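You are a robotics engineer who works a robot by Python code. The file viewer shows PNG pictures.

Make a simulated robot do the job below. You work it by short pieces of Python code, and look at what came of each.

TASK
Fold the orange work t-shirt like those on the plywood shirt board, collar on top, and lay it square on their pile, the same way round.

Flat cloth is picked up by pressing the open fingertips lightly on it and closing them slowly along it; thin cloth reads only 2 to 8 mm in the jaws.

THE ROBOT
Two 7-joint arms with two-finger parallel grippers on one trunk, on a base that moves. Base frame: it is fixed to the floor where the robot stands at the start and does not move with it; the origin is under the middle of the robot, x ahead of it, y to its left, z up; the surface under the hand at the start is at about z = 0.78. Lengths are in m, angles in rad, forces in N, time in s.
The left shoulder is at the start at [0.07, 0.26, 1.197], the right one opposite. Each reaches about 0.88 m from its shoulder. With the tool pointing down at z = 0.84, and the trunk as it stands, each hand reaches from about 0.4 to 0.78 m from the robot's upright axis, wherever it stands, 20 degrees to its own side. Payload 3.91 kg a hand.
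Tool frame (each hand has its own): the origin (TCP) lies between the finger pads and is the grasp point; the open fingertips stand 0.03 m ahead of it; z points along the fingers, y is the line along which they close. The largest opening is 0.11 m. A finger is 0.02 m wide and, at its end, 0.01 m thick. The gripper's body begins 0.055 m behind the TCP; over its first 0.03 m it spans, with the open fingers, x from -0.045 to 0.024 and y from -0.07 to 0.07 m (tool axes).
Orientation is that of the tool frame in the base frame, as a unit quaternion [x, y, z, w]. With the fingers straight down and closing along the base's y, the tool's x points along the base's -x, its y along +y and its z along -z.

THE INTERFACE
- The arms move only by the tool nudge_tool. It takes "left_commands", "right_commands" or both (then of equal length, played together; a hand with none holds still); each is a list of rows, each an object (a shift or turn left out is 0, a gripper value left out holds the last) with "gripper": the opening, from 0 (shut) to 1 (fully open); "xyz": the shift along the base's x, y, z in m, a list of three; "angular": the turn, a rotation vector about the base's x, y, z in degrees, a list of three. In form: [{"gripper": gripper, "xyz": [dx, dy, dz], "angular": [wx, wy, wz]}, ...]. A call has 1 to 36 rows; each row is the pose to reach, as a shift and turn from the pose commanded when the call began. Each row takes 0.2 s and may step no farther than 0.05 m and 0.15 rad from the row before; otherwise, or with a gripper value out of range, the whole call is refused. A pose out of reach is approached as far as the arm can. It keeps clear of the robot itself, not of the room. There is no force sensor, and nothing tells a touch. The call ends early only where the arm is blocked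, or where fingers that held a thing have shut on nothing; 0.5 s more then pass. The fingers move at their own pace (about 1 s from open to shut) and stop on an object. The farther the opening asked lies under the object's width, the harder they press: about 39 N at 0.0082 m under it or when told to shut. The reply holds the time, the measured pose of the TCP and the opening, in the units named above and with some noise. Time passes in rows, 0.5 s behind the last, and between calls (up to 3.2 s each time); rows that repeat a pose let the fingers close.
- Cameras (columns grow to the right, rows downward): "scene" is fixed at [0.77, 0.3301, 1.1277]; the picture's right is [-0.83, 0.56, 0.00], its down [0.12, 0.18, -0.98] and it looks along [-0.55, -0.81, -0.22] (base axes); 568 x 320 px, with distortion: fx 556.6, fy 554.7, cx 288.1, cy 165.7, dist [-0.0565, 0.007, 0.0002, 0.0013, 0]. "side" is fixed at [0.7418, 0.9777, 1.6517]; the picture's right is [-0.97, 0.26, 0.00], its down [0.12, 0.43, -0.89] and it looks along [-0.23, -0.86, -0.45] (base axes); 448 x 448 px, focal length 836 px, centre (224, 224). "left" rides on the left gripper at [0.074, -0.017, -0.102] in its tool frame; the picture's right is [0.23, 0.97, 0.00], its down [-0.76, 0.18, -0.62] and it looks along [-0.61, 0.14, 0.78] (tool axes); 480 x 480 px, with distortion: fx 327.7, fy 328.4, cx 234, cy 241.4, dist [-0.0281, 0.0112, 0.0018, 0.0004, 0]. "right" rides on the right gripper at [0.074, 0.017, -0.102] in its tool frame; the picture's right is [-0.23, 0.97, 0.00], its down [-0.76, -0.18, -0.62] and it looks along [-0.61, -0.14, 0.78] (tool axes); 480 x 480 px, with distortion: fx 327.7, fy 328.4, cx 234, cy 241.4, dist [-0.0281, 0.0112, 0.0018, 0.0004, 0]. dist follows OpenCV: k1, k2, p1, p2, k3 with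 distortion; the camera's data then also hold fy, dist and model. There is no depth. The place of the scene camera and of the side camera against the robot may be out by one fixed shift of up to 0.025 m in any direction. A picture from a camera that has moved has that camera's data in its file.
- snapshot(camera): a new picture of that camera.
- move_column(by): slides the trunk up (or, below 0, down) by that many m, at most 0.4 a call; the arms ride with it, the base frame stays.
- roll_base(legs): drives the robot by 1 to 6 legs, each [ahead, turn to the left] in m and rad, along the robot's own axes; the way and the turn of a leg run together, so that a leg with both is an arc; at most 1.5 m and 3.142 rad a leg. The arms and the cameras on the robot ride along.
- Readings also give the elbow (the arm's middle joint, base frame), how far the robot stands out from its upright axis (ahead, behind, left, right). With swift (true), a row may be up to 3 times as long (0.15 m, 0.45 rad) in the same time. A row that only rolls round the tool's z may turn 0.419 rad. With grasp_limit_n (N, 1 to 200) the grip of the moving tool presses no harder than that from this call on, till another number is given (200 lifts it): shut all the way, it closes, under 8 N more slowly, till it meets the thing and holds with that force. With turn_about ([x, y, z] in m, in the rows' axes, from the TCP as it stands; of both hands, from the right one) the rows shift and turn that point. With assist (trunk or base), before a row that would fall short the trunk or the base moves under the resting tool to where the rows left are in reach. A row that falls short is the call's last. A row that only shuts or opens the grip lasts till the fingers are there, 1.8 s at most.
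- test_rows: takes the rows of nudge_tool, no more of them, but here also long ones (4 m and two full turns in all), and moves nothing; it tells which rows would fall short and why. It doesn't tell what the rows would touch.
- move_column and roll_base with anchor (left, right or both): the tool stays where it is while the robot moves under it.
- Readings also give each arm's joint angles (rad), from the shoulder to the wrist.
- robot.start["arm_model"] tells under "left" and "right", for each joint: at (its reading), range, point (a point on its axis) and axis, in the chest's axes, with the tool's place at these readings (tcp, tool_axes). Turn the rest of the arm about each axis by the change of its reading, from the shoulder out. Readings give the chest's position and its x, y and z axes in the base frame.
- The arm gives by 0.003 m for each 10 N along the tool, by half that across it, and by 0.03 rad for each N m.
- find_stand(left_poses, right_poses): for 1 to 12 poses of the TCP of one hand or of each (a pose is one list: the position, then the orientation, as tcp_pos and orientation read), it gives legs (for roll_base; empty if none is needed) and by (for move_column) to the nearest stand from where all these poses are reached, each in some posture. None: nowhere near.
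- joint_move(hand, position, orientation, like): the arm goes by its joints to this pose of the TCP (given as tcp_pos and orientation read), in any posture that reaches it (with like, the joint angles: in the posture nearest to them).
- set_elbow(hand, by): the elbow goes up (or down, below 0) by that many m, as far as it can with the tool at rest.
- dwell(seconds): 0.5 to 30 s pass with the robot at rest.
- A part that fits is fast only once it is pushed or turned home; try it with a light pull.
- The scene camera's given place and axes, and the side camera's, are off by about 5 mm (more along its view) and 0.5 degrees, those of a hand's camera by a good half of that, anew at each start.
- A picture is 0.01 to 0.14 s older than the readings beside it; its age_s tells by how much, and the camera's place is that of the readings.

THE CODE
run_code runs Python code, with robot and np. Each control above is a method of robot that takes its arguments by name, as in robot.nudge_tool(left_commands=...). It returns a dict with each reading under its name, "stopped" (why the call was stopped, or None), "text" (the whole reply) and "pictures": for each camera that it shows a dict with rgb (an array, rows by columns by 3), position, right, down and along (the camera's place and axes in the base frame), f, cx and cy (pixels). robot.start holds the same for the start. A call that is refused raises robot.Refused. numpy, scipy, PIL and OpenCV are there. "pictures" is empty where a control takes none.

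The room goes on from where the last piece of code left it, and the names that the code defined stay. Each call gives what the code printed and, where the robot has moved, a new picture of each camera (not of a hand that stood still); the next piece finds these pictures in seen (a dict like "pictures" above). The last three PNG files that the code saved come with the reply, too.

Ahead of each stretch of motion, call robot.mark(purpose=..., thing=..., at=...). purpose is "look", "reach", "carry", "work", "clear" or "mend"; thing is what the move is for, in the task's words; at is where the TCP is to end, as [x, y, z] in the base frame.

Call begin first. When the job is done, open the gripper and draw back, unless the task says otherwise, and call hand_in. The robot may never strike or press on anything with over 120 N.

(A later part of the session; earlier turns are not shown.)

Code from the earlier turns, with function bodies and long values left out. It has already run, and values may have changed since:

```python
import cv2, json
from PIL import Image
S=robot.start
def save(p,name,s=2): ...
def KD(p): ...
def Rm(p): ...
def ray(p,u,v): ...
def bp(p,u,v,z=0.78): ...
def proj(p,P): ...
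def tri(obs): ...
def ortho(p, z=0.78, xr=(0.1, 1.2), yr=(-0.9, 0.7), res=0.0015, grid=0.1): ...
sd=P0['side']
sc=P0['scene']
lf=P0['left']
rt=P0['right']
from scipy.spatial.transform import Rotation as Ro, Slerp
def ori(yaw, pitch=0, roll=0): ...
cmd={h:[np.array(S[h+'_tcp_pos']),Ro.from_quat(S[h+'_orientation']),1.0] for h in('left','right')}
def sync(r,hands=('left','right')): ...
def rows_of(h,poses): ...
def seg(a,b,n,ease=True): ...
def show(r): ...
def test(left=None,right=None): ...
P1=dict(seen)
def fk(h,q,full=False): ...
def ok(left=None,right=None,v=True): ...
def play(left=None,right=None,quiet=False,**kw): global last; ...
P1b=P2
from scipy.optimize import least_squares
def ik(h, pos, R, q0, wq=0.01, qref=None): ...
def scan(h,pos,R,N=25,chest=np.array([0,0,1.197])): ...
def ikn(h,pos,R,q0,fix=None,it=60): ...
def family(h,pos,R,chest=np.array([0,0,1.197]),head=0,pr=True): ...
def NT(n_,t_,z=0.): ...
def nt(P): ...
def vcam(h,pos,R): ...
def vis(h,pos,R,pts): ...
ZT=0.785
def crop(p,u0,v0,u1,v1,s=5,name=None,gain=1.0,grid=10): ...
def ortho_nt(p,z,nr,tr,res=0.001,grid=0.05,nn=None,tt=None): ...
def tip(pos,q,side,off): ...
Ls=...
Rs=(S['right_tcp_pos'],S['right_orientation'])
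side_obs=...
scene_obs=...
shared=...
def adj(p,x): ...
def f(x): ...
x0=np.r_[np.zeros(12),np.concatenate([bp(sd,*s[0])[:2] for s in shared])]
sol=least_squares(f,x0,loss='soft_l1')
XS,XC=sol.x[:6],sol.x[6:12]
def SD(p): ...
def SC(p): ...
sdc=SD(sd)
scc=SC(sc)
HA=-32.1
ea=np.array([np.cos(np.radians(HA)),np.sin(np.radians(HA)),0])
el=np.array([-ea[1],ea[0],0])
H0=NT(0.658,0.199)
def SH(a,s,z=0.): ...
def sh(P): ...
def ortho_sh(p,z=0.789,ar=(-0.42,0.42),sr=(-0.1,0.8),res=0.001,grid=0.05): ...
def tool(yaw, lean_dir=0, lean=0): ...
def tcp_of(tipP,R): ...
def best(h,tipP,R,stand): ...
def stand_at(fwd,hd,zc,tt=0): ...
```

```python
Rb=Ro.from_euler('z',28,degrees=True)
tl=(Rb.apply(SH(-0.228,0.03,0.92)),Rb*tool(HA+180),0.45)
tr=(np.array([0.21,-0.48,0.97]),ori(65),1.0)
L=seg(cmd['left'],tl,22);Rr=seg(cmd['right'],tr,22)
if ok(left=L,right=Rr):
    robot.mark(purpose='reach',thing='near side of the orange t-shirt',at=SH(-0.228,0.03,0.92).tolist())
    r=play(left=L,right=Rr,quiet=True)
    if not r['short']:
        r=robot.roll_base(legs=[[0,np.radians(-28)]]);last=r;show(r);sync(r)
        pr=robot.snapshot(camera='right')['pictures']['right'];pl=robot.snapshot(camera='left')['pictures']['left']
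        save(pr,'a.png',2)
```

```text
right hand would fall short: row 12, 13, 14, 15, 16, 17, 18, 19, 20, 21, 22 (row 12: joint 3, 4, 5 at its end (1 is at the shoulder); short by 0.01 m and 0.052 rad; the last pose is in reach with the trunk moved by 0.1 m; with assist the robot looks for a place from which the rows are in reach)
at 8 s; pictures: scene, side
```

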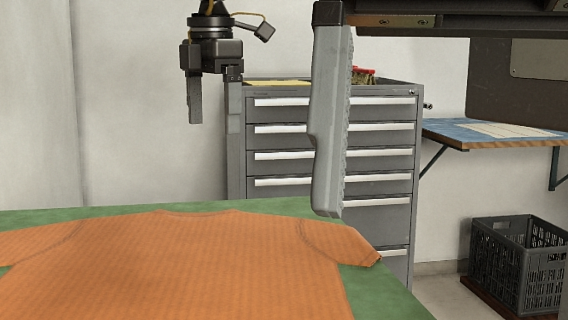

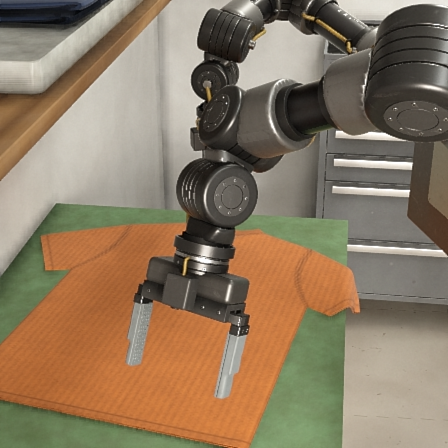

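```python
def txt(left=None,right=None):
    a={}
    if left: a['left_commands']=rows_of('left',left)
    if right: a['right_commands']=rows_of('right',right)
    return robot.test_rows(**a)['text']
def body(pose,hd=-28,xy=(0,0),dz=0):
    Rb=Ro.from_euler('z',-hd,degrees=True)
    return (Rb.apply(np.array(pose[0])-[xy[0],xy[1],dz]),Rb*pose[1],pose[2])
def P_(a,s,ztip,yaw,ld=HA,lean=0,g=0.4):
    R=tool(yaw,ld,lean);return (tcp_of(SH(a,s,ztip),R),R,g)
for look in [((0.21,-0.48,0.88),65),((0.22,-0.52,0.90),65),((0.20,-0.55,0.92),75),((0.24,-0.50,0.90),50)]:
  for dz in(0,0.08):
    tr=(np.array(look[0]),ori(look[1]),1.0)
    way=[cmd['right'],tr,body(P_(-0.28,0.52,0.83,HA+180),dz=dz),body(P_(-0.29,0.5,ZT,HA+180),dz=dz),body(P_(-0.135,0.5,ZT+0.13,HA+180),dz=dz),body(P_(0.02,0.5,ZT+0.01,HA+180),dz=dz)]
    Rr=sum([seg(way[i],way[i+1],5) for i in range(len(way)-1)],[])
    print(look,dz,txt(right=Rr)[:230])
```

```text
((0.21, -0.48, 0.88), 65) 0 right hand would fall short: row 4, 5, 6, 7, 8, 9, 10, 11 (row 4: joint 3, 4, 5 at its end (1 is at the shoulder); short by 0.045 m and 0.209 rad; another posture of the arm reaches the last pose; with assist the robot looks for a
((0.21, -0.48, 0.88), 65) 0.08 right hand would fall short: row 4, 5, 6, 7, 8 (row 4: joint 3, 4, 5 at its end (1 is at the shoulder); short by 0.045 m and 0.209 rad; another posture of the arm reaches the last pose; with assist the robot looks for a place from
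((0.22, -0.52, 0.9), 65) 0 right hand would fall short: row 3, 4, 5, 6, 7, 8, 9, 10, 11, 12, 13, 14, 15 (row 3: joint 3, 5 at its end (1 is at the shoulder); short by 0.027 m and 0.122 rad; another posture of the arm reaches the last pose; with assist the r
((0.22, -0.52, 0.9), 65) 0.08 right hand would fall short: row 3, 4, 5, 6 (row 3: joint 3, 5 at its end (1 is at the shoulder); short by 0.027 m and 0.122 rad; another posture of the arm reaches the last pose; with assist the robot looks for a place from which
((0.2, -0.55, 0.92), 75) 0 right hand would fall short: row 3, 4, 5, 6, 7, 8, 9, 10, 11, 12 (row 3: joint 3, 5 at its end (1 is at the shoulder); short by 0.059 m and 0.297 rad; another posture of the arm reaches the last pose; with assist the robot looks f
((0.2, -0.55, 0.92), 75) 0.08 right hand would fall short: row 3, 4, 5, 6, 7, 9, 10, 11, 12, 13, 14, 15, 16, 17, 18, 19, 20, 21, 22, 23, 24, 25 (row 3: joint 3, 5 at its end (1 is at the shoulder); short by 0.059 m and 0.297 rad; another posture of the arm rea
((0.24, -0.5, 0.9), 50) 0 right hand would fall short: row 4, 5, 6, 7, 8, 9, 10 (row 4: joint 3, 5 at its end (1 is at the shoulder); short by 0.044 m and 0.192 rad; another posture of the arm reaches the last pose; with assist the robot looks for a place 
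((0.24, -0.5, 0.9), 50) 0.08 right hand would fall short: row 4, 5, 6 (row 4: joint 3, 5 at its end (1 is at the shoulder); short by 0.044 m and 0.192 rad; another posture of the arm reaches the last pose; with assist the robot looks for a place from which th
at 8 s; pictures: scene, side
```

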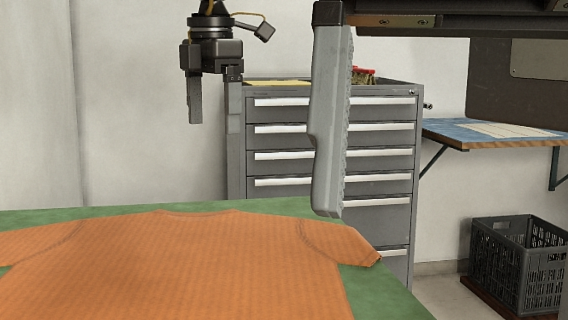

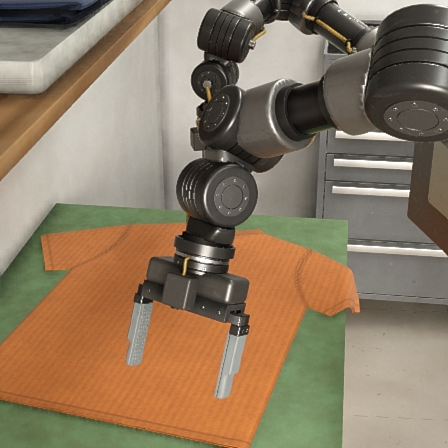

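```python
for pos,yaw,pit in[((0.22,-0.50,0.90),65,0),((0.26,-0.45,0.90),40,0),((0.28,-0.45,0.92),20,25),((0.28,-0.42,0.90),0,25)]:
    print(pos,yaw,pit,'cam',np.round(vcam('right',pos,ori(yaw,pit))['position'],2));family('right',pos,ori(yaw,pit));print(txt(right=seg(cmd['right'],(np.array(pos),ori(yaw,pit),1),8))[:150])
for dz in(0,0.05,0.1):
    way=[cmd['right'],body(P_(-0.26,0.55,0.83,HA+170),dz=dz),body(P_(-0.29,0.5,ZT,HA+180),dz=dz),body(P_(-0.135,0.5,ZT+0.13,HA+180),dz=dz),body(P_(0.02,0.5,ZT+0.01,HA+180),dz=dz)]
    Rr=sum([seg(way[i],way[i+1],6) for i in range(len(way)-1)],[])
    print(dz,txt(right=Rr)[:230])
```

```text
(0.22, -0.5, 0.9) 65 0 cam [ 0.17 -0.56  1.  ]
[ 2.37  1.84 -2.3   2.49 -1.75 -0.07  1.17] elbow [ 0.03 -0.63  1.13] margin -0.29 j5
[ 2.07  1.78 -2.1   2.48 -1.62 -0.1   1.16] elbow [ 0.03 -0.64  1.16] margin -0.16 j5
[ 1.8   1.76 -1.9   2.47 -1.54 -0.11  1.16] elbow [ 0.03 -0.64  1.18] margin -0.07 j5
[ 1.54  1.75 -1.7   2.47 -1.47 -0.12  1.15] elbow [ 0.03 -0.64  1.19] margin -0.00 j5
[ 1.29  1.75 -1.5   2.47 -1.4  -0.13  1.15] elbow [ 0.04 -0.64  1.21] margin 0.04 j4
[ 1.04  1.75 -1.3   2.47 -1.34 -0.14  1.15] elbow [ 0.04 -0.64  1.22] margin 0.05 j4
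[ 0.77  1.77 -1.1   2.46 -1.26 -0.15  1.14] elbow [ 0.05 -0.64  1.24] margin 0.05 j4
[ 0.49  1.81 -0.9   2.46 -1.15 -0.16  1.13] elbow [ 0.06 -0.63  1.27] margin 0.06 j4
right hand would fall short: row 5, 6, 7, 8 (row 5: joint 3, 5 at its end (1 is at the shoulder); short by 0.019 m and 0.087 rad; another posture of t
(0.26, -0.45, 0.9) 40 0 cam [ 0.19 -0.48  1.  ]
[ 2.28  1.48 -2.5   2.52 -1.39 -0.15  1.87] elbow [ 0.13 -0.64  1.21] margin -0.01 j4
[ 2.1   1.5  -2.3   2.53 -1.42 -0.14  1.88] elbow [ 0.12 -0.64  1.21] margin -0.01 j4
[ 1.92  1.51 -2.1   2.53 -1.45 -0.14  1.88] elbow [ 0.12 -0.64  1.2 ] margin -0.01 j4
[ 1.73  1.51 -1.9   2.53 -1.46 -0.13  1.88] elbow [ 0.12 -0.64  1.2 ] margin -0.01 j4
[ 1.54  1.51 -1.7   2.53 -1.48 -0.13  1.88] elbow [ 0.12 -0.64  1.19] margin -0.02 j4
[ 1.35  1.52 -1.5   2.53 -1.5  -0.13  1.88] elbow [ 0.12 -0.64  1.19] margin -0.03 j5
[ 1.16  1.51 -1.3   2.53 -1.51 -0.12  1.88] elbow [ 0.12 -0.64  1.18] margin -0.05 j5
[ 0.98  1.51 -1.1   2.53 -1.53 -0.12  1.89] elbow [ 0.12 -0.64  1.18] margin -0.06 j5
[ 0.79  1.5  -0.9   2.53 -1.55 -0.12  1.89] elbow [ 0.12 -0.64  1.18] margin -0.08 j5
right hand would fall short: row 8 (row 8: joint 3, 4 at its end (1 is at the shoulder); short by 0.008 m and 0.035 rad; another posture of the arm re
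(0.28, -0.45, 0.92) 20 25 cam [ 0.17 -0.47  0.98]
[ 2.16  1.93 -2.1   2.57 -1.33 -0.22  1.86] elbow [-0.01 -0.62  1.12] margin -0.06 j4
[ 1.79  1.88 -1.9   2.56 -1.14 -0.26  1.83] elbow [-0.01 -0.63  1.17] margin -0.05 j4
[ 1.47  1.86 -1.7   2.55 -0.99 -0.29  1.8 ] elbow [-0.01 -0.63  1.2 ] margin -0.04 j4
[ 1.16  1.86 -1.5   2.54 -0.86 -0.31  1.77] elbow [ 0.   -0.63  1.23] margin -0.03 j4
[ 0.85  1.87 -1.3   2.54 -0.71 -0.33  1.74] elbow [ 0.01 -0.63  1.26] margin -0.02 j4
[ 0.49  1.92 -1.1   2.53 -0.52 -0.35  1.7 ] elbow [ 0.03 -0.62  1.29] margin -0.02 j4
[-0.06  2.07 -0.9   2.52 -0.09 -0.37  1.6 ] elbow [ 0.1  -0.6   1.36] margin -0.01 j4
right hand would fall short: row 5, 6, 7, 8 (row 5: joint 3, 4 at its end (1 is at the shoulder); short by 0.013 m and 0.052 rad; the last pose is in 
(0.28, -0.42, 0.9) 0 25 cam [ 0.17 -0.4   0.96]
[ 2.21  1.65 -2.5   2.71 -1.23 -0.65  2.52] elbow [ 0.08 -0.64  1.17] margin -0.20 j4
[ 1.99  1.63 -2.3   2.7  -1.19 -0.66  2.51] elbow [ 0.08 -0.64  1.18] margin -0.19 j4
[ 1.77  1.63 -2.1   2.7  -1.17 -0.67  2.5 ] elbow [ 0.08 -0.64  1.18] margin -0.19 j4
[ 1.55  1.62 -1.9   2.7  -1.14 -0.68  2.49] elbow [ 0.08 -0.64  1.19] margin -0.18 j4
[ 1.34  1.62 -1.7   2.7  -1.12 -0.68  2.48] elbow [ 0.08 -0.64  1.19] margin -0.18 j4
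[ 1.12  1.62 -1.5   2.69 -1.1  -0.69  2.47] elbow [ 0.08 -0.64  1.19] margin -0.18 j4
[ 0.91  1.63 -1.3   2.69 -1.08 -0.69  2.46] elbow [ 0.08 -0.64  1.2 ] margin -0.18 j4
[ 0.69  1.63 -1.1   2.69 -1.05 -0.7   2.45] elbow [ 0.08 -0.64  1.2 ] margin -0.17 j4
[ 0.46  1.65 -0.9   2.68 -1.01 -0.71  2.43] elbow [ 0.09 -0.64  1.21] margin -0.17 j4
right hand would fall short: row 4, 5, 6, 7, 8 (row 4: joint 3, 4 at its end (1 is at the shoulder); short by 0.006 m and 0.017 rad; the last pose is 
0 every row is in reach
0.05 every row is in reach
0.1 every row is in reach
at 8 s; pictures: scene, side
```

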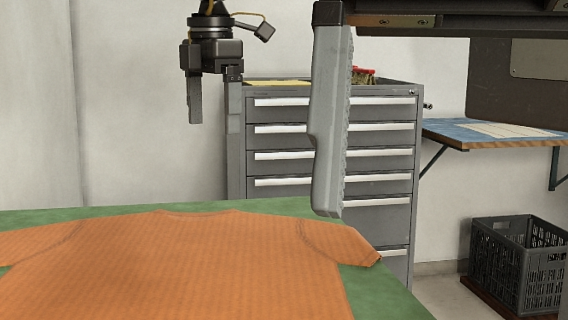

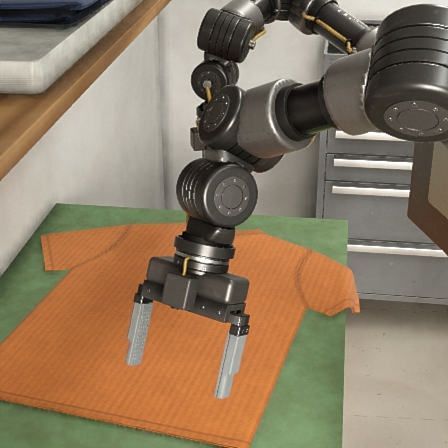

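```python
tr=(np.array([0.275,-0.46,0.88]),ori(45),1.0)
way=[cmd['right'],tr,body(P_(-0.27,0.53,0.82,HA+175)),body(P_(-0.29,0.5,ZT,HA+180)),body(P_(-0.135,0.5,ZT+0.13,HA+180)),body(P_(0.02,0.5,ZT+0.01,HA+180))]
g1=ok(right=sum([seg(way[i],way[i+1],7) for i in range(len(way)-1)],[]))
tl=body(P_(-0.228,0.03,0.87,HA+180,g=0.45))
L=seg(cmd['left'],tl,21);Rr=seg(cmd['right'],tr,21)
if g1 and ok(left=L,right=Rr):
    robot.mark(purpose='reach',thing='near side of the orange t-shirt',at=SH(-0.228,0.03,0.90).tolist())
    r=play(left=L,right=Rr,quiet=True)
    if not r['short']:
        r=robot.roll_base(legs=[[0,np.radians(-28)]]);last=r;show(r);sync(r)
        pr=robot.snapshot(camera='right')['pictures']['right'];pl=robot.snapshot(camera='left')['pictures']['left']
        save(pr,'a.png',2)
```

```text
every row is in reach
every row is in reach
stopped None
time 15.1
left_tcp_pos [0.4738, 0.0129, 0.9007]
left_orientation [0.96, -0.281, 0.002, -0.002]
left_width 0.051
left_joint angles [1.84, 0.579, -2.114, 2.243, -1.129, -0.059, -0.058]
left_elbow [0.558, 0.205, 1.27]
right_tcp_pos [0.0238, -0.535, 0.8803]
right_orientation [-0.145, 0.989, 0.0, -0.001]
right_width 0.1099
right_joint angles [1.988, 1.475, -2.276, 2.426, -1.351, -0.19, 1.7]
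right_elbow [-0.184, -0.621, 1.203]
trunk travel left (down, up) [-0.707, 0.233]
robot x, y, heading [-0.0017, 0.0023, -0.493]
stands out [0.51, 0.28, 0.52, 0.71]
chest position [-0.0002, -0.0005, 1.1972]
at 15 s; pictures: scene, right, left, side, a.png
```

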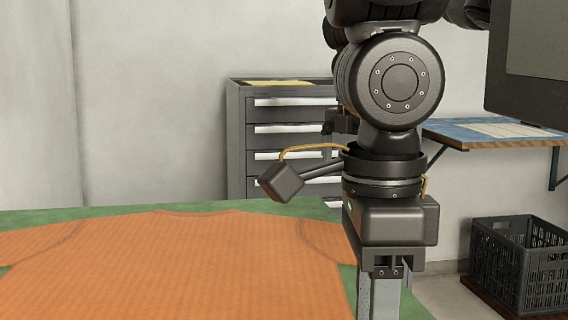

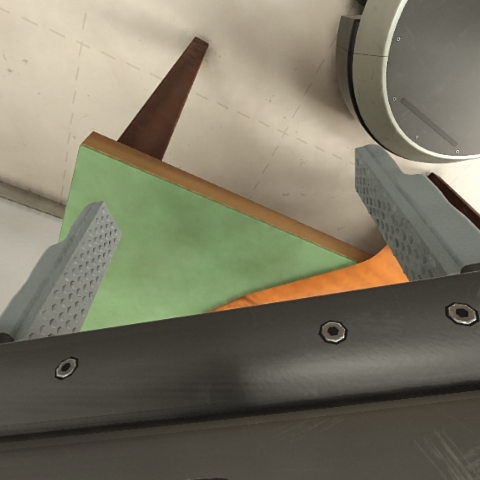

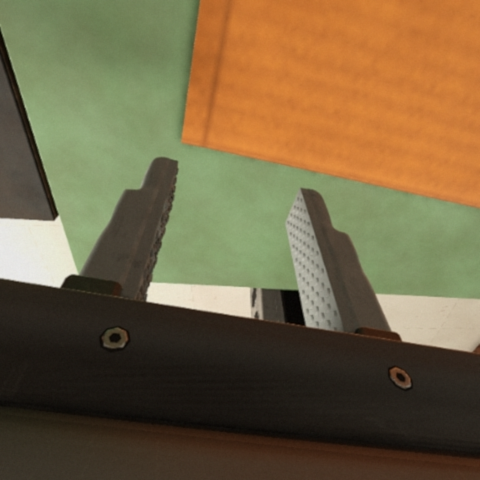

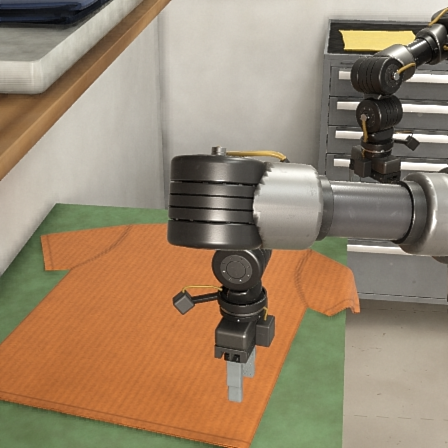

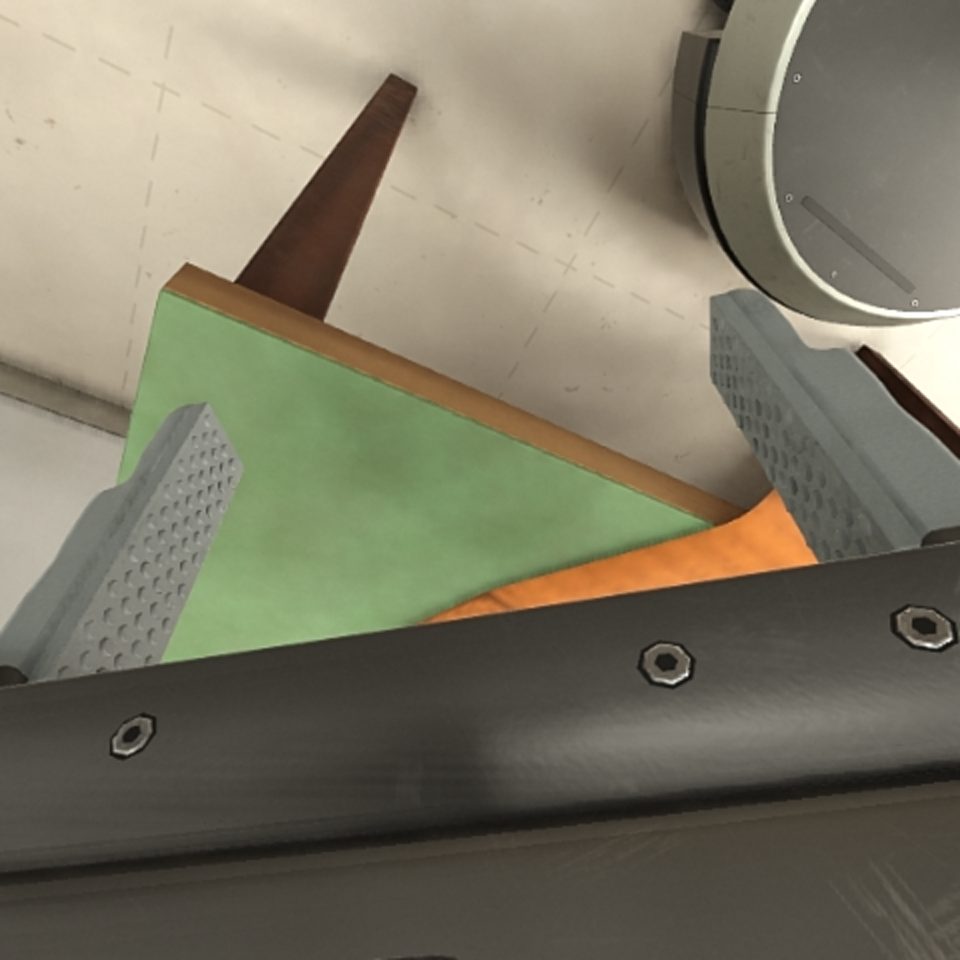

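```python
print('right leg foot',nt(bp(pr,196,37,0)),nt(bp(pr,208,44,0)))
print('left leg foot',nt(bp(pr,432,173,0)),nt(bp(pr,429,177,0)))
for z in(0.1,0.25,0.35): print('base rim',z,[round(float(np.linalg.norm(bp(pr,*uv,z)[:2])),3) for uv in[(336,60),(345,105),(357,40),(380,145),(440,162)]])
print('table corner',nt(bp(pr,81,145.5,0.785)),nt(bp(pr,356,262,0.785)))
X=tri([(lf,269.5,152),(P1['left'],166.5,80),(P1b,258,40),(pl,182,142)]);print(X,sh(X[0]))
X=tri([(lf,367,154),(P1['left'],274,68),(P1b,355,79),(pl,54,219)]);print(X)
X=tri([(pr,81,145.5),(sdc,347.5,220),(scc,319,195.5)]);print(X)
Image.fromarray(ortho_sh(pl,0.788,(-0.4,-0.1),(-0.1,0.2),0.0004,0.02)).save('a.png')
s_=robot.snapshot(camera='scene')['pictures']['scene'];print(s_['position'])
```

```text
right leg foot [ 0.30840693 -0.55376245  0.        ] [ 0.30879986 -0.51956335  0.        ]
left leg foot [0.30656195 0.29218507 0.        ] [3.21773314e-01 2.94716874e-01 1.11022302e-16]
base rim 0.1 [0.295, 0.296, 0.249, 0.299, 0.327]
base rim 0.25 [0.333, 0.319, 0.297, 0.287, 0.255]
base rim 0.35 [0.359, 0.341, 0.33, 0.296, 0.232]
table corner [ 0.28413904 -0.56406555  0.785     ] [ 0.28258814 -0.34483054  0.785     ]
(array([0.47447266, 0.0518777 , 0.7819443 ]), [array([-0. , -1.4]), array([0.2, 1. ]), array([-1.1,  1.2]), array([-0.4,  1.8])]) [-0.24647571 -0.00092406  0.7819443 ]
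(array([0.44880879, 0.17938808, 0.77961824]), [array([-1.2, -0.8]), array([1.1, 2. ]), array([0.3, 1.1]), array([2.7, 1.7])])
(array([ 0.03723413, -0.63199367,  0.78035874]), [array([ 1. , -0.6]), array([ 0.2, -0.2]), array([-0.4, -0. ])])
[0.77   0.3301 1.1277]
at 15 s; pictures: a.png
```

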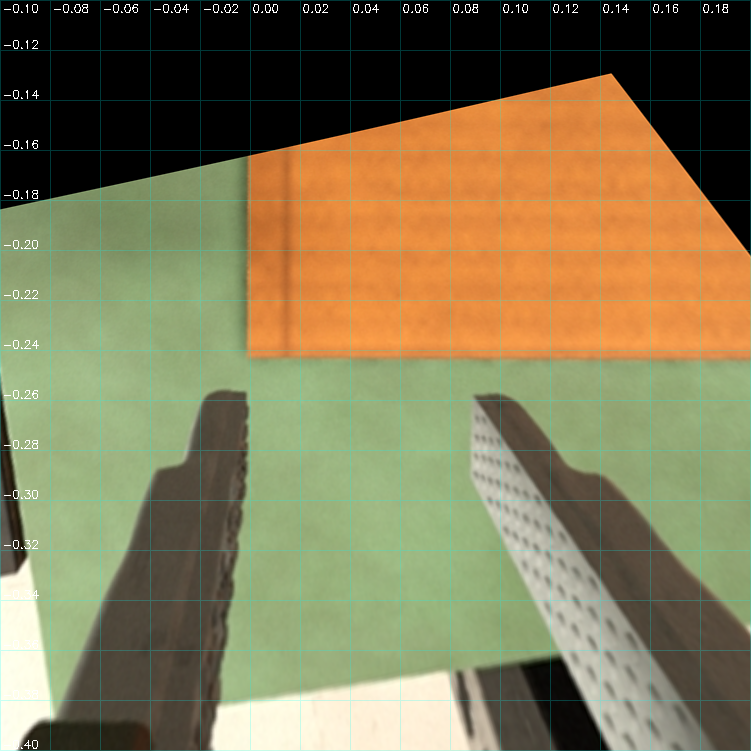

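```python
ZT=0.780
side_obs[-3]=(np.array([0.4745,0.0519,0.7825]),(249,449));side_obs[-2]=(bp(rt,184,299,0.783),(69,269.5));side_obs[-1]=(bp(rt,22,243,0.783),(130.5,224.5))
scene_obs[-2]=(bp(rt,184,299,0.783),(11.5,266));scene_obs[-1]=(bp(rt,22,243,0.783),(83,219.5))
side_obs.append((bp(pr,81,145.5,0.78),(347.5,220)));scene_obs.append((bp(pr,81,145.5,0.78),(319,195.5)))
shared=[(a,b,z-0.005) for a,b,z in shared]
sol=least_squares(f,sol.x,loss='soft_l1');XS,XC=sol.x[:6],sol.x[6:12];print(np.round(sol.x[:12],4),np.abs(sol.fun).max())
sdc=SD(sd);scc=SC(sc)
for nm,uv in dict(far_armpit=(69,269.5),far_cuff_in=(44.5,269.5),far_cuff_out=(40,235.5),collar1=(195,220.5),collar2=(259.5,229),near_armpit=(306.5,307.5)).items(): print(nm,np.round(sh(bp(sdc,*uv,0.783)),3))
def chain(h,ways,ns):
    out=[];a=cmd[h]
    for w,k in zip(ways,ns): out+=seg(a,w,k);a=w
    return out
def spline(h,ways,N,wts=None,start=None):
    # smooth path through the waypoints, eased at both ends
    from scipy.interpolate import PchipInterpolator
    from scipy.spatial.transform import RotationSpline
    W=[cmd[h] if start is None else start]+list(ways)
    if wts is None:
        wts=[max(np.linalg.norm(W[i+1][0]-W[i][0])/0.05,(W[i+1][1]*W[i][1].inv()).magnitude()/0.15,0.3) for i in range(len(W)-1)]
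    T=np.r_[0,np.cumsum(wts)];T=T/T[-1]
    s=np.arange(1,N+1)/N;s=0.6*s+0.4*(0.5-0.5*np.cos(np.pi*s));s=np.clip(s,0,1)
    p=PchipInterpolator(T,np.array([w[0] for w in W]))(s);R=Slerp(T,Ro.concatenate([w[1] for w in W]))(s);g=np.interp(s,T,[w[2] for w in W])
    return [(p[i],R[i],g[i]) for i in range(N)]
G5=0.05/0.11
Rr=spline('right',[P_(-0.275,0.54,0.825,HA+160,g=G5),P_(-0.285,0.50,0.797,HA+180,g=G5)],21)
L=spline('left',[P_(-0.234,0.037,0.797,HA+180,lean=15,g=G5)],21)
if ok(left=L,right=Rr):
    robot.mark(purpose='reach',thing='near hem corner and near sleeve of the orange t-shirt',at=L[-1][0].tolist())
    r=play(left=L,right=Rr)
```

```text
[ 0.0013 -0.0087 -0.0117 -0.0017 -0.012   0.0046 -0.0031 -0.0087 -0.0082
  0.0048 -0.0046  0.0014] 2.700140246385132
far_armpit [0.259 0.415 0.783]
far_cuff_in [0.307 0.401 0.783]
far_cuff_out [0.391 0.535 0.783]
collar1 [0.082 0.702 0.783]
collar2 [-0.072  0.701  0.783]
near_armpit [-0.243  0.409  0.783]
every row is in reach
stopped None
time 19.9
left_tcp_pos [0.4583, 0.0179, 0.8258]
left_orientation [0.952, -0.277, 0.124, 0.036]
left_width 0.051
left_joint angles [1.609, 0.55, -2.189, 2.332, -1.103, -0.632, 0.044]
left_elbow [0.565, 0.191, 1.193]
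right_tcp_pos [0.1766, -0.3515, 0.8274]
right_orientation [0.962, -0.275, -0.002, 0.0]
right_width 0.05
right_joint angles [1.58, 0.513, -2.14, 2.421, -1.169, -0.403, 0.314]
right_elbow [0.163, -0.568, 1.184]
left joints allow a turn about the tool's z of [2.967, -2.967]
right joints allow a turn about the tool's z of [2.618, -3.316]
trunk travel left (down, up) [-0.707, 0.233]
robot x, y, heading [-0.0017, 0.0023, -0.493]
stands out [0.49, 0.28, 0.52, 0.5]
chest position [0.0003, -0.0001, 1.1978]
short False
at 20 s; pictures: scene, right, left, side
```

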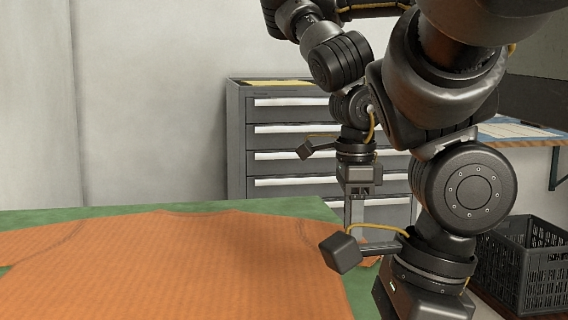

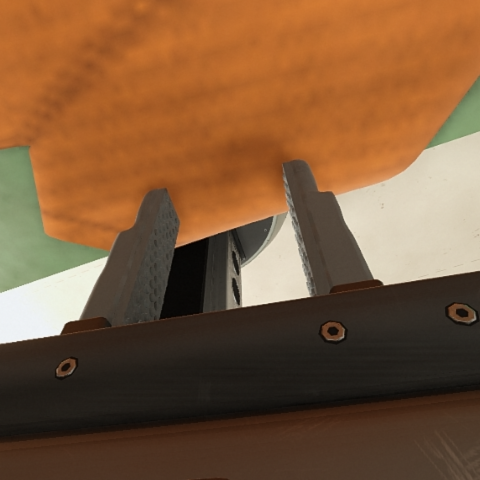

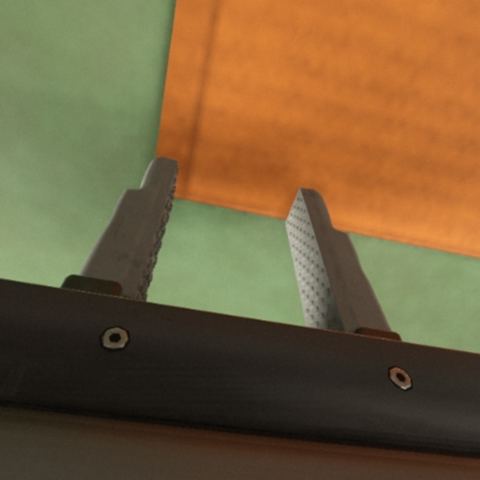

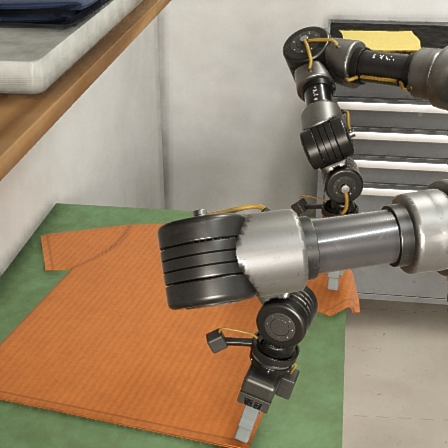

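```python
def dev(r):
    for h in('left','right'): print(h,'dev mm',np.round((np.array(r[h+'_tcp_pos'])-cmd[h][0])*1000,1),'rot',np.round(np.degrees((Ro.from_quat(r[h+'_orientation'])*cmd[h][1].inv()).as_rotvec()),1),'w',r[h+'_width'],'tip',np.round(sh(np.array(r[h+'_tcp_pos'])+0.03*Ro.from_quat(r[h+'_orientation']).as_matrix()[:,2]),4))
dev(r)
L=seg(cmd['left'],P_(-0.226,0.037,0.7800+0.0026,HA+180,lean=15,g=G5),4);Rr=seg(cmd['right'],P_(-0.285,0.50,0.7800,HA+180,g=G5),4)
r=play(left=L,right=Rr,quiet=True);dev(r)
```

```text
left dev mm [-0.   0.7 -0.2] rot [ 0.1  0.1 -0.3] w 0.051 tip [-0.2344  0.0365  0.7968]
right dev mm [1.  0.5 0.4] rot [0.1 0.2 0.2] w 0.05 tip [-0.2846  0.4991  0.7974]
left dev mm [-0.5  0.   1.8] rot [ 0.2 -0.  -0.2] w 0.0497 tip [-0.2265  0.0372  0.7844]
right dev mm [0.5 0.6 2.2] rot [-0.  -0.1  0.1] w 0.05 tip [-0.2849  0.4992  0.7822]
at 21 s; pictures: scene, right, left, side
```

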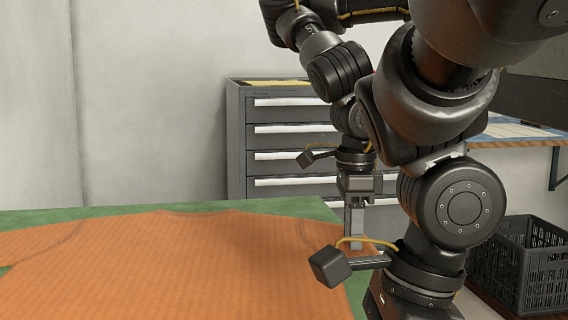

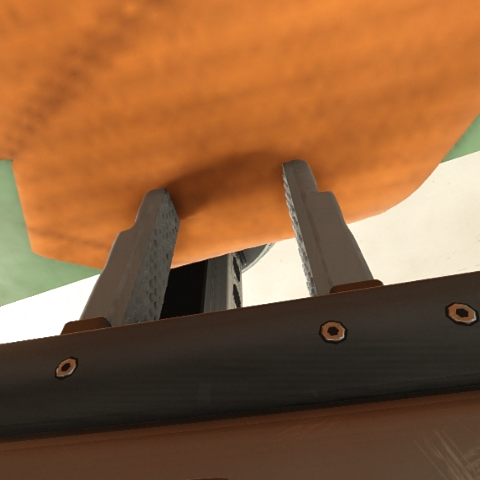

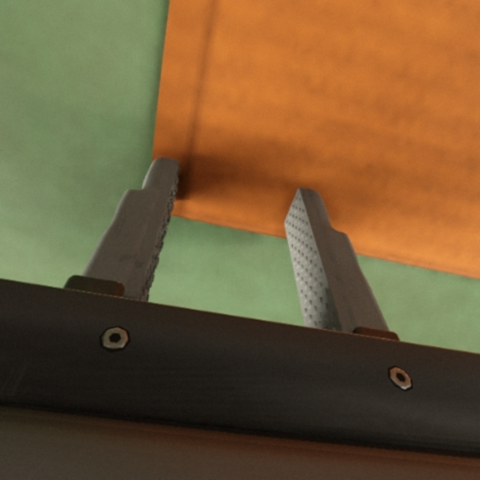

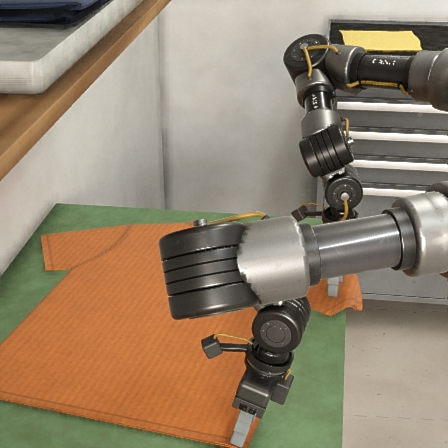

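```python
def closing(h,shift=np.zeros(3),w0=None,N=7,hold=2):
    p,R,g=cmd[h];w0=g*0.11 if w0 is None else w0
    ws=list(np.linspace(w0,0.015,N)[1:])+[0.0]*(1+hold)
    return [(p+shift*min(1,(w0-w)/(w0-0.006)),R,w/0.11) for w in ws]
robot.mark(purpose='work',thing='pinch the near side of the orange t-shirt',at=cmd['left'][0].tolist())
r=play(left=closing('left',-el*0.016),right=closing('right'),quiet=True);dev(r);print(r['stopped'])
```

```text
left dev mm [0.5 0.7 1.9] rot [-0.1  0.2 -0. ] w 0.0065 tip [-0.226   0.0522  0.7845]
right dev mm [0.7 0.4 2.3] rot [ 0.  -0.3  0.1] w 0.0038 tip [-0.2846  0.4992  0.7823]
None
at 23 s; pictures: scene, right, left, side
```

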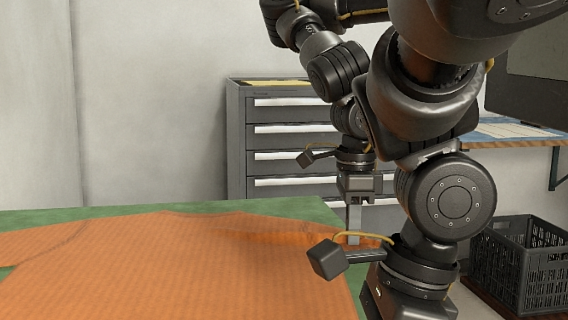

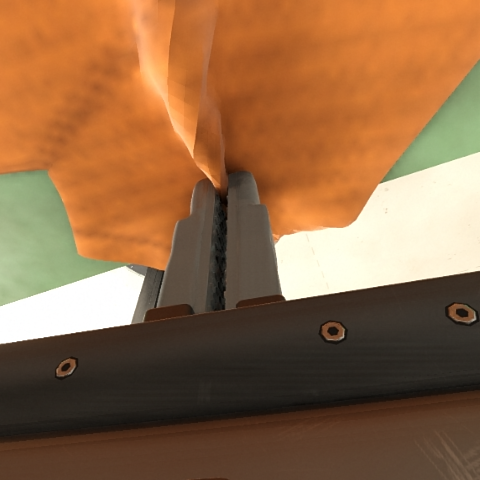

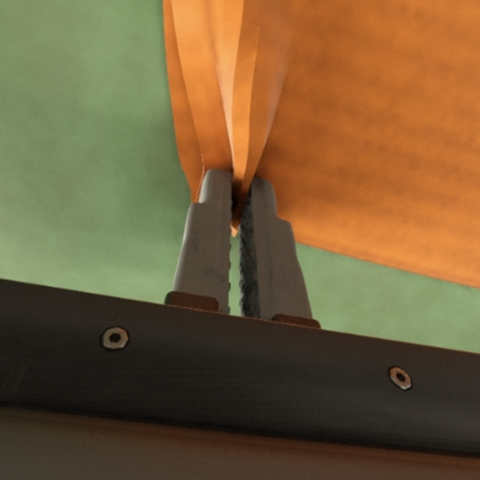

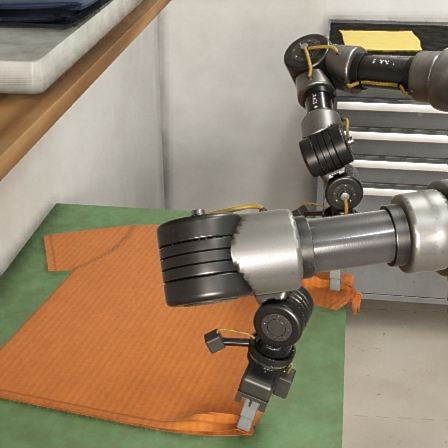

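```python
def arc(a0,af,s0,s1,ph0,ph1,N,lean0,lean1,hf=0.9,z0=0.783,z1=0.792,yaw=HA+180,g=0):
    out=[];r_=af-a0
    for ph in np.linspace(ph0,ph1,N+1)[1:]:
        u=ph/180;c=np.cos(np.radians(ph));sn=np.sin(np.radians(ph))
        k=1-0.12*abs(np.sin(np.radians(2*ph)))
        out.append(P_(af-r_*c*k,s0+(s1-s0)*min(1,2*u),z0+(z1-z0)*u+abs(r_)*hf*sn*k,yaw,lean=lean0+(lean1-lean0)*u,g=g))
    return out
La=lambda a,b,N:arc(-0.226,-0.13,0.053,0.048,a,b,N,15,-25,hf=0.95)
Ra=lambda a,b,N:arc(-0.285,-0.13,0.50,0.488,a,b,N,0,-20,hf=0.92)
if ok(left=La(0,180,20),right=Ra(0,180,20)):
    robot.mark(purpose='work',thing='fold the near side of the orange t-shirt over',at=La(0,180,2)[-1][0].tolist())
    r=play(left=La(0,100,11),right=Ra(0,100,11),quiet=True);dev(r);print(r['stopped'])
```

```text
left hand would fall short: row 19, 20 (row 19: joint 3 at its end (1 is at the shoulder); short by 0.013 m and 0.035 rad; another posture of the arm reaches the last pose; with assist the robot looks for a place from which the rows are in reach)
right hand would fall short: row 19, 20 (row 19: joint 3 at its end (1 is at the shoulder); short by 0.02 m and 0.017 rad; another posture of the arm reaches the last pose; with assist the robot looks for a place from which the rows are in reach)
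at 23 s; pictures: scene, side
```

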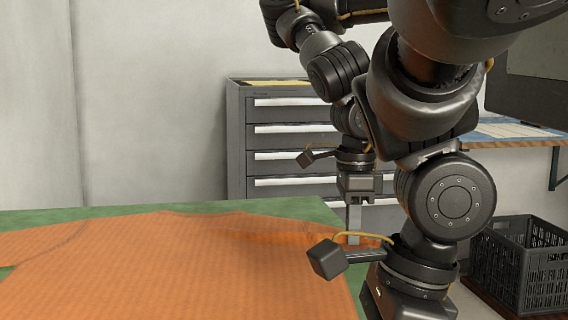

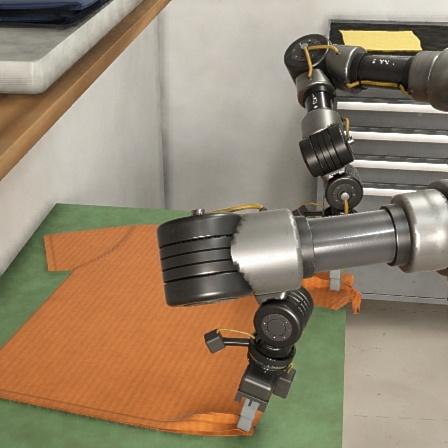

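```python
for l1,l2 in[(-20,-14),(-16,-10),(-12,-5),(-5,0)]:
    La=lambda a,b,N:arc(-0.226,-0.13,0.053,0.048,a,b,N,15,l1,hf=0.95)
    Ra=lambda a,b,N:arc(-0.285,-0.13,0.50,0.488,a,b,N,0,l2,hf=0.92)
    g1=ok(left=La(0,180,20),right=Ra(0,180,20))
    if g1: break
print(l1,l2)
if g1:
    robot.mark(purpose='work',thing='fold the near side of the orange t-shirt over',at=La(0,180,2)[-1][0].tolist())
    r=play(left=La(0,100,11),right=Ra(0,100,11),quiet=True);dev(r);print(r['stopped'],r['left_joint angles'],r['right_joint angles'])
```

```text
left hand would fall short: row 20 (row 20: joint 3 at its end (1 is at the shoulder); short by 0.007 m and 0.017 rad; another posture of the arm reaches the last pose; with assist the robot looks for a place from which the rows are in reach)
every row is in reach
-16 -10
left dev mm [ 1.1  0.1 -0.5] rot [0.  0.2 0.2] w 0.0035 tip [-0.1132  0.0474  0.8736]
right dev mm [-0.4  0.2  0.1] rot [-0.1 -0.3 -0.1] w 0.0038 tip [-0.1044  0.488   0.9227]
None [1.805, 0.442, -2.084, 1.74, -1.143, 0.18, -0.361] [1.892, 0.499, -2.035, 1.813, -1.227, 0.29, -0.223]
at 27 s; pictures: scene, right, left, side
```

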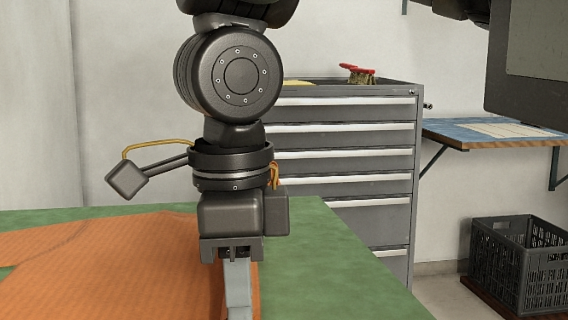

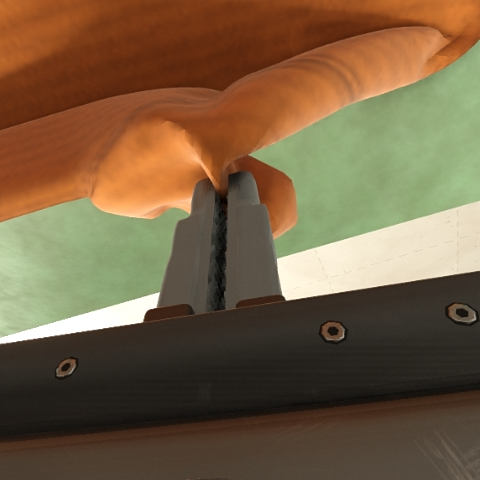

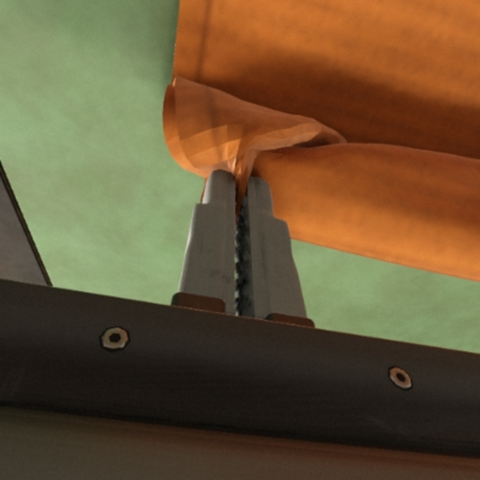

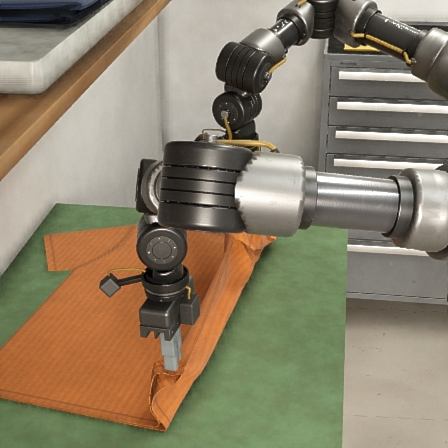

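```python
crop(seen['side'],100,210,320,448,4,'a.png',1.0)
save(seen['left'],'b.png',2);save(seen['right'],'c.png',2)
```

```text
at 27 s; pictures: a.png, b.png, c.png
```

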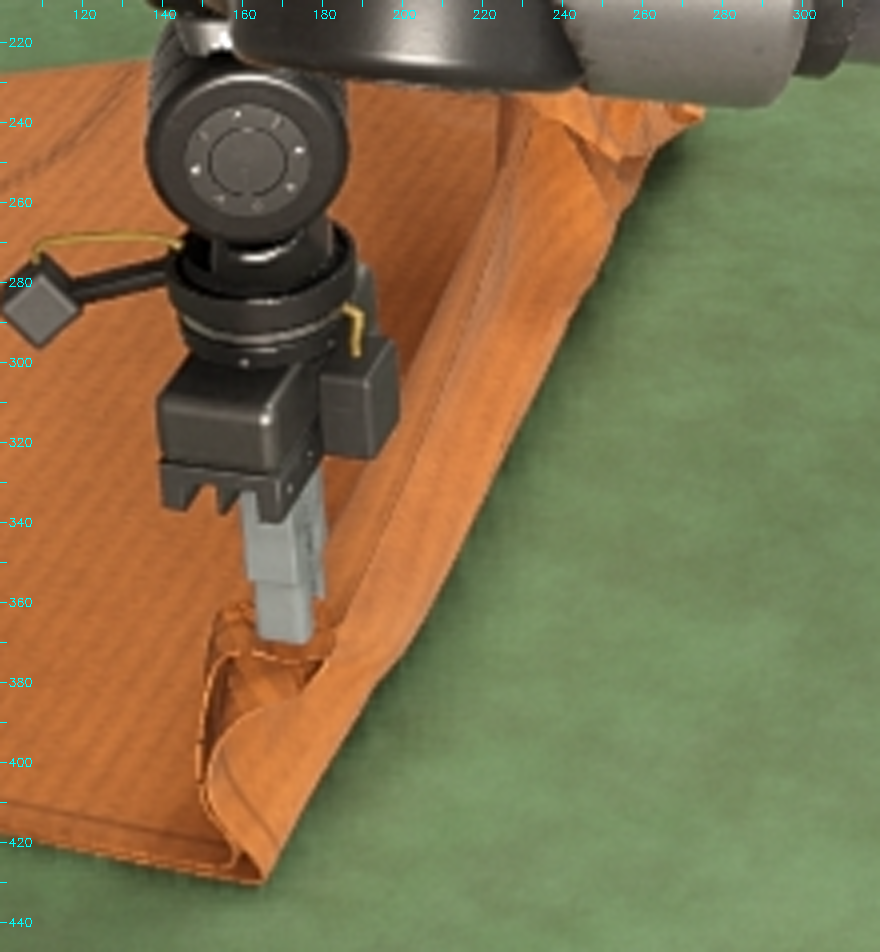

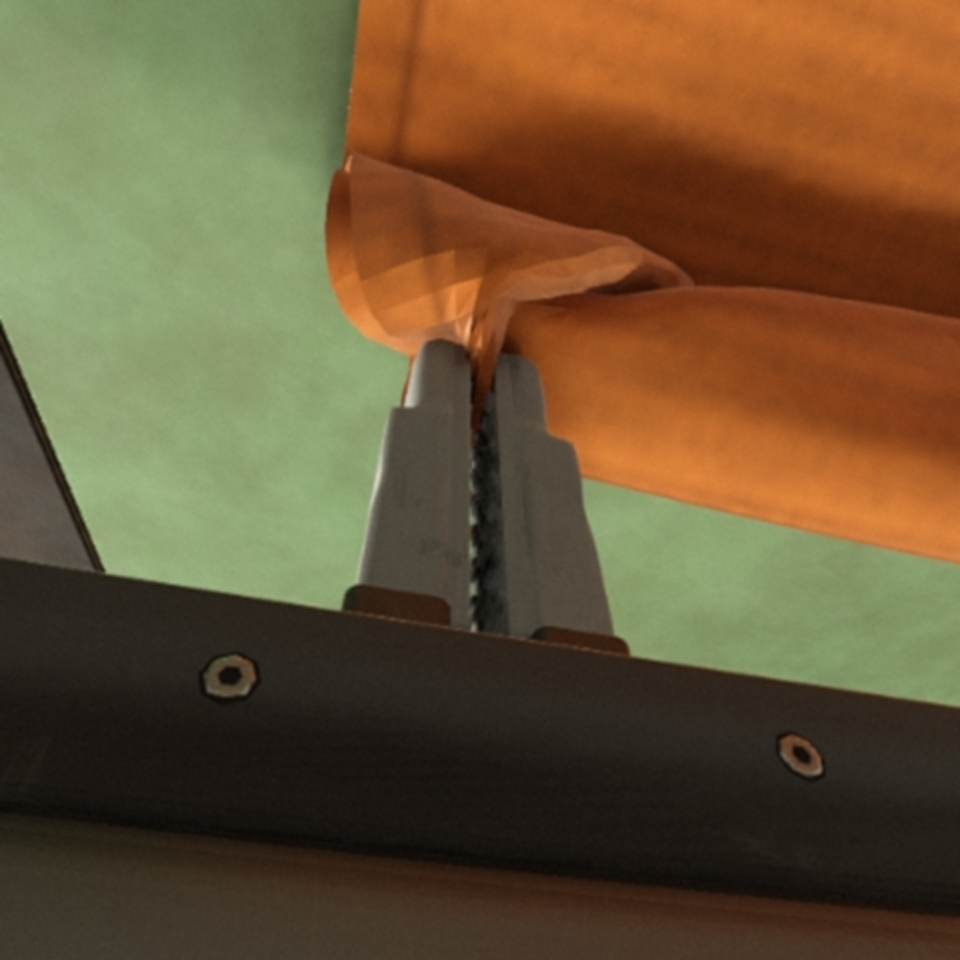

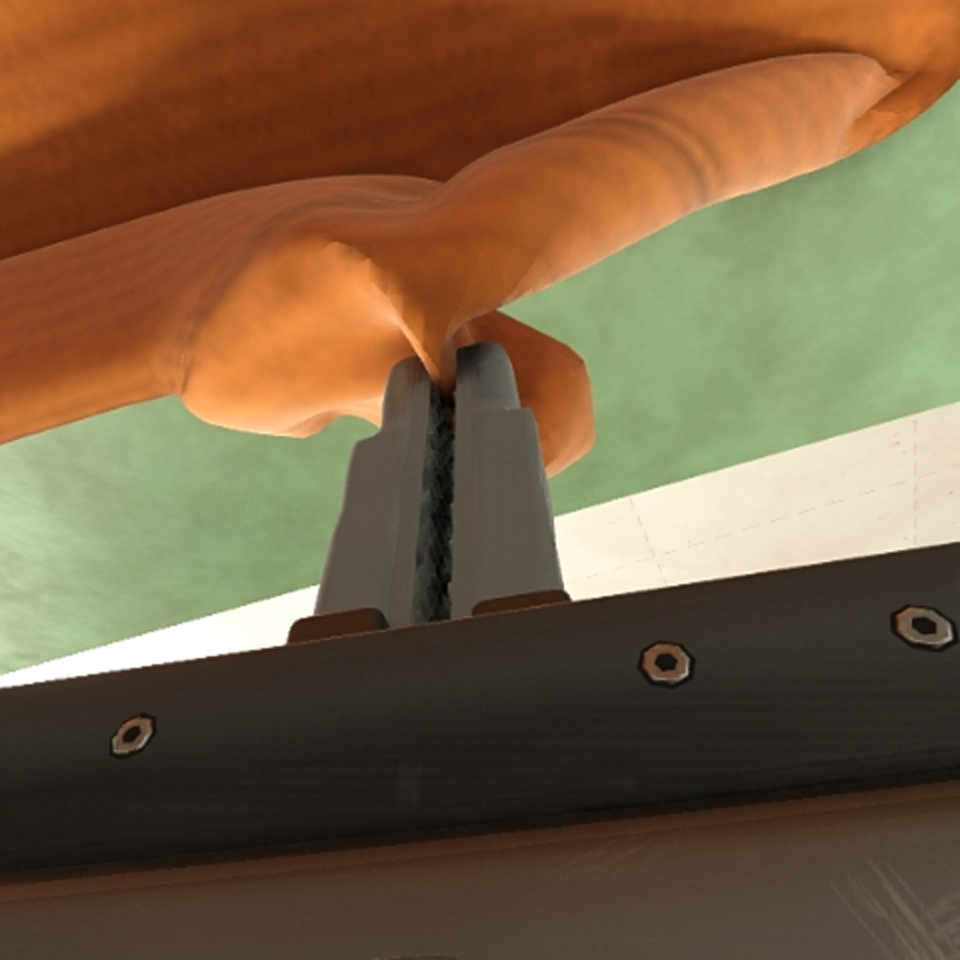

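```python
L=La(100,180,9);Rr=Ra(100,180,9)
L=[(p+np.array([0,0,0.012*(i+1)/9]),R,g) for i,(p,R,g) in enumerate(L)];Rr=[(p+np.array([0,0,0.014*(i+1)/9]),R,g) for i,(p,R,g) in enumerate(Rr)]
if ok(left=L,right=Rr):
    r=play(left=L,right=Rr,quiet=True);dev(r);print(r['stopped'],r['left_joint angles'],r['right_joint angles'])
    s_=robot.snapshot(camera='side')['pictures']['side']
    Image.fromarray(ortho_sh(SD(s_),0.788)).save('a.png');crop(s_,60,210,300,448,4,'b.png')
```

```text
every row is in reach
left dev mm [ 0.4 -0.  -0.3] rot [-0.3 -0.   0.2] w 0.0035 tip [-0.0335  0.0479  0.8036]
right dev mm [0.4 0.7 0.9] rot [-0.1 -0.2  0.1] w 0.0038 tip [0.025  0.4872 0.8068]
None [1.583, 0.037, -2.396, 0.77, -1.182, 0.763, -0.867] [1.588, 0.115, -2.332, 0.771, -1.136, 0.66, -0.777]
at 29 s; pictures: scene, right, left, side, a.png, b.png
```

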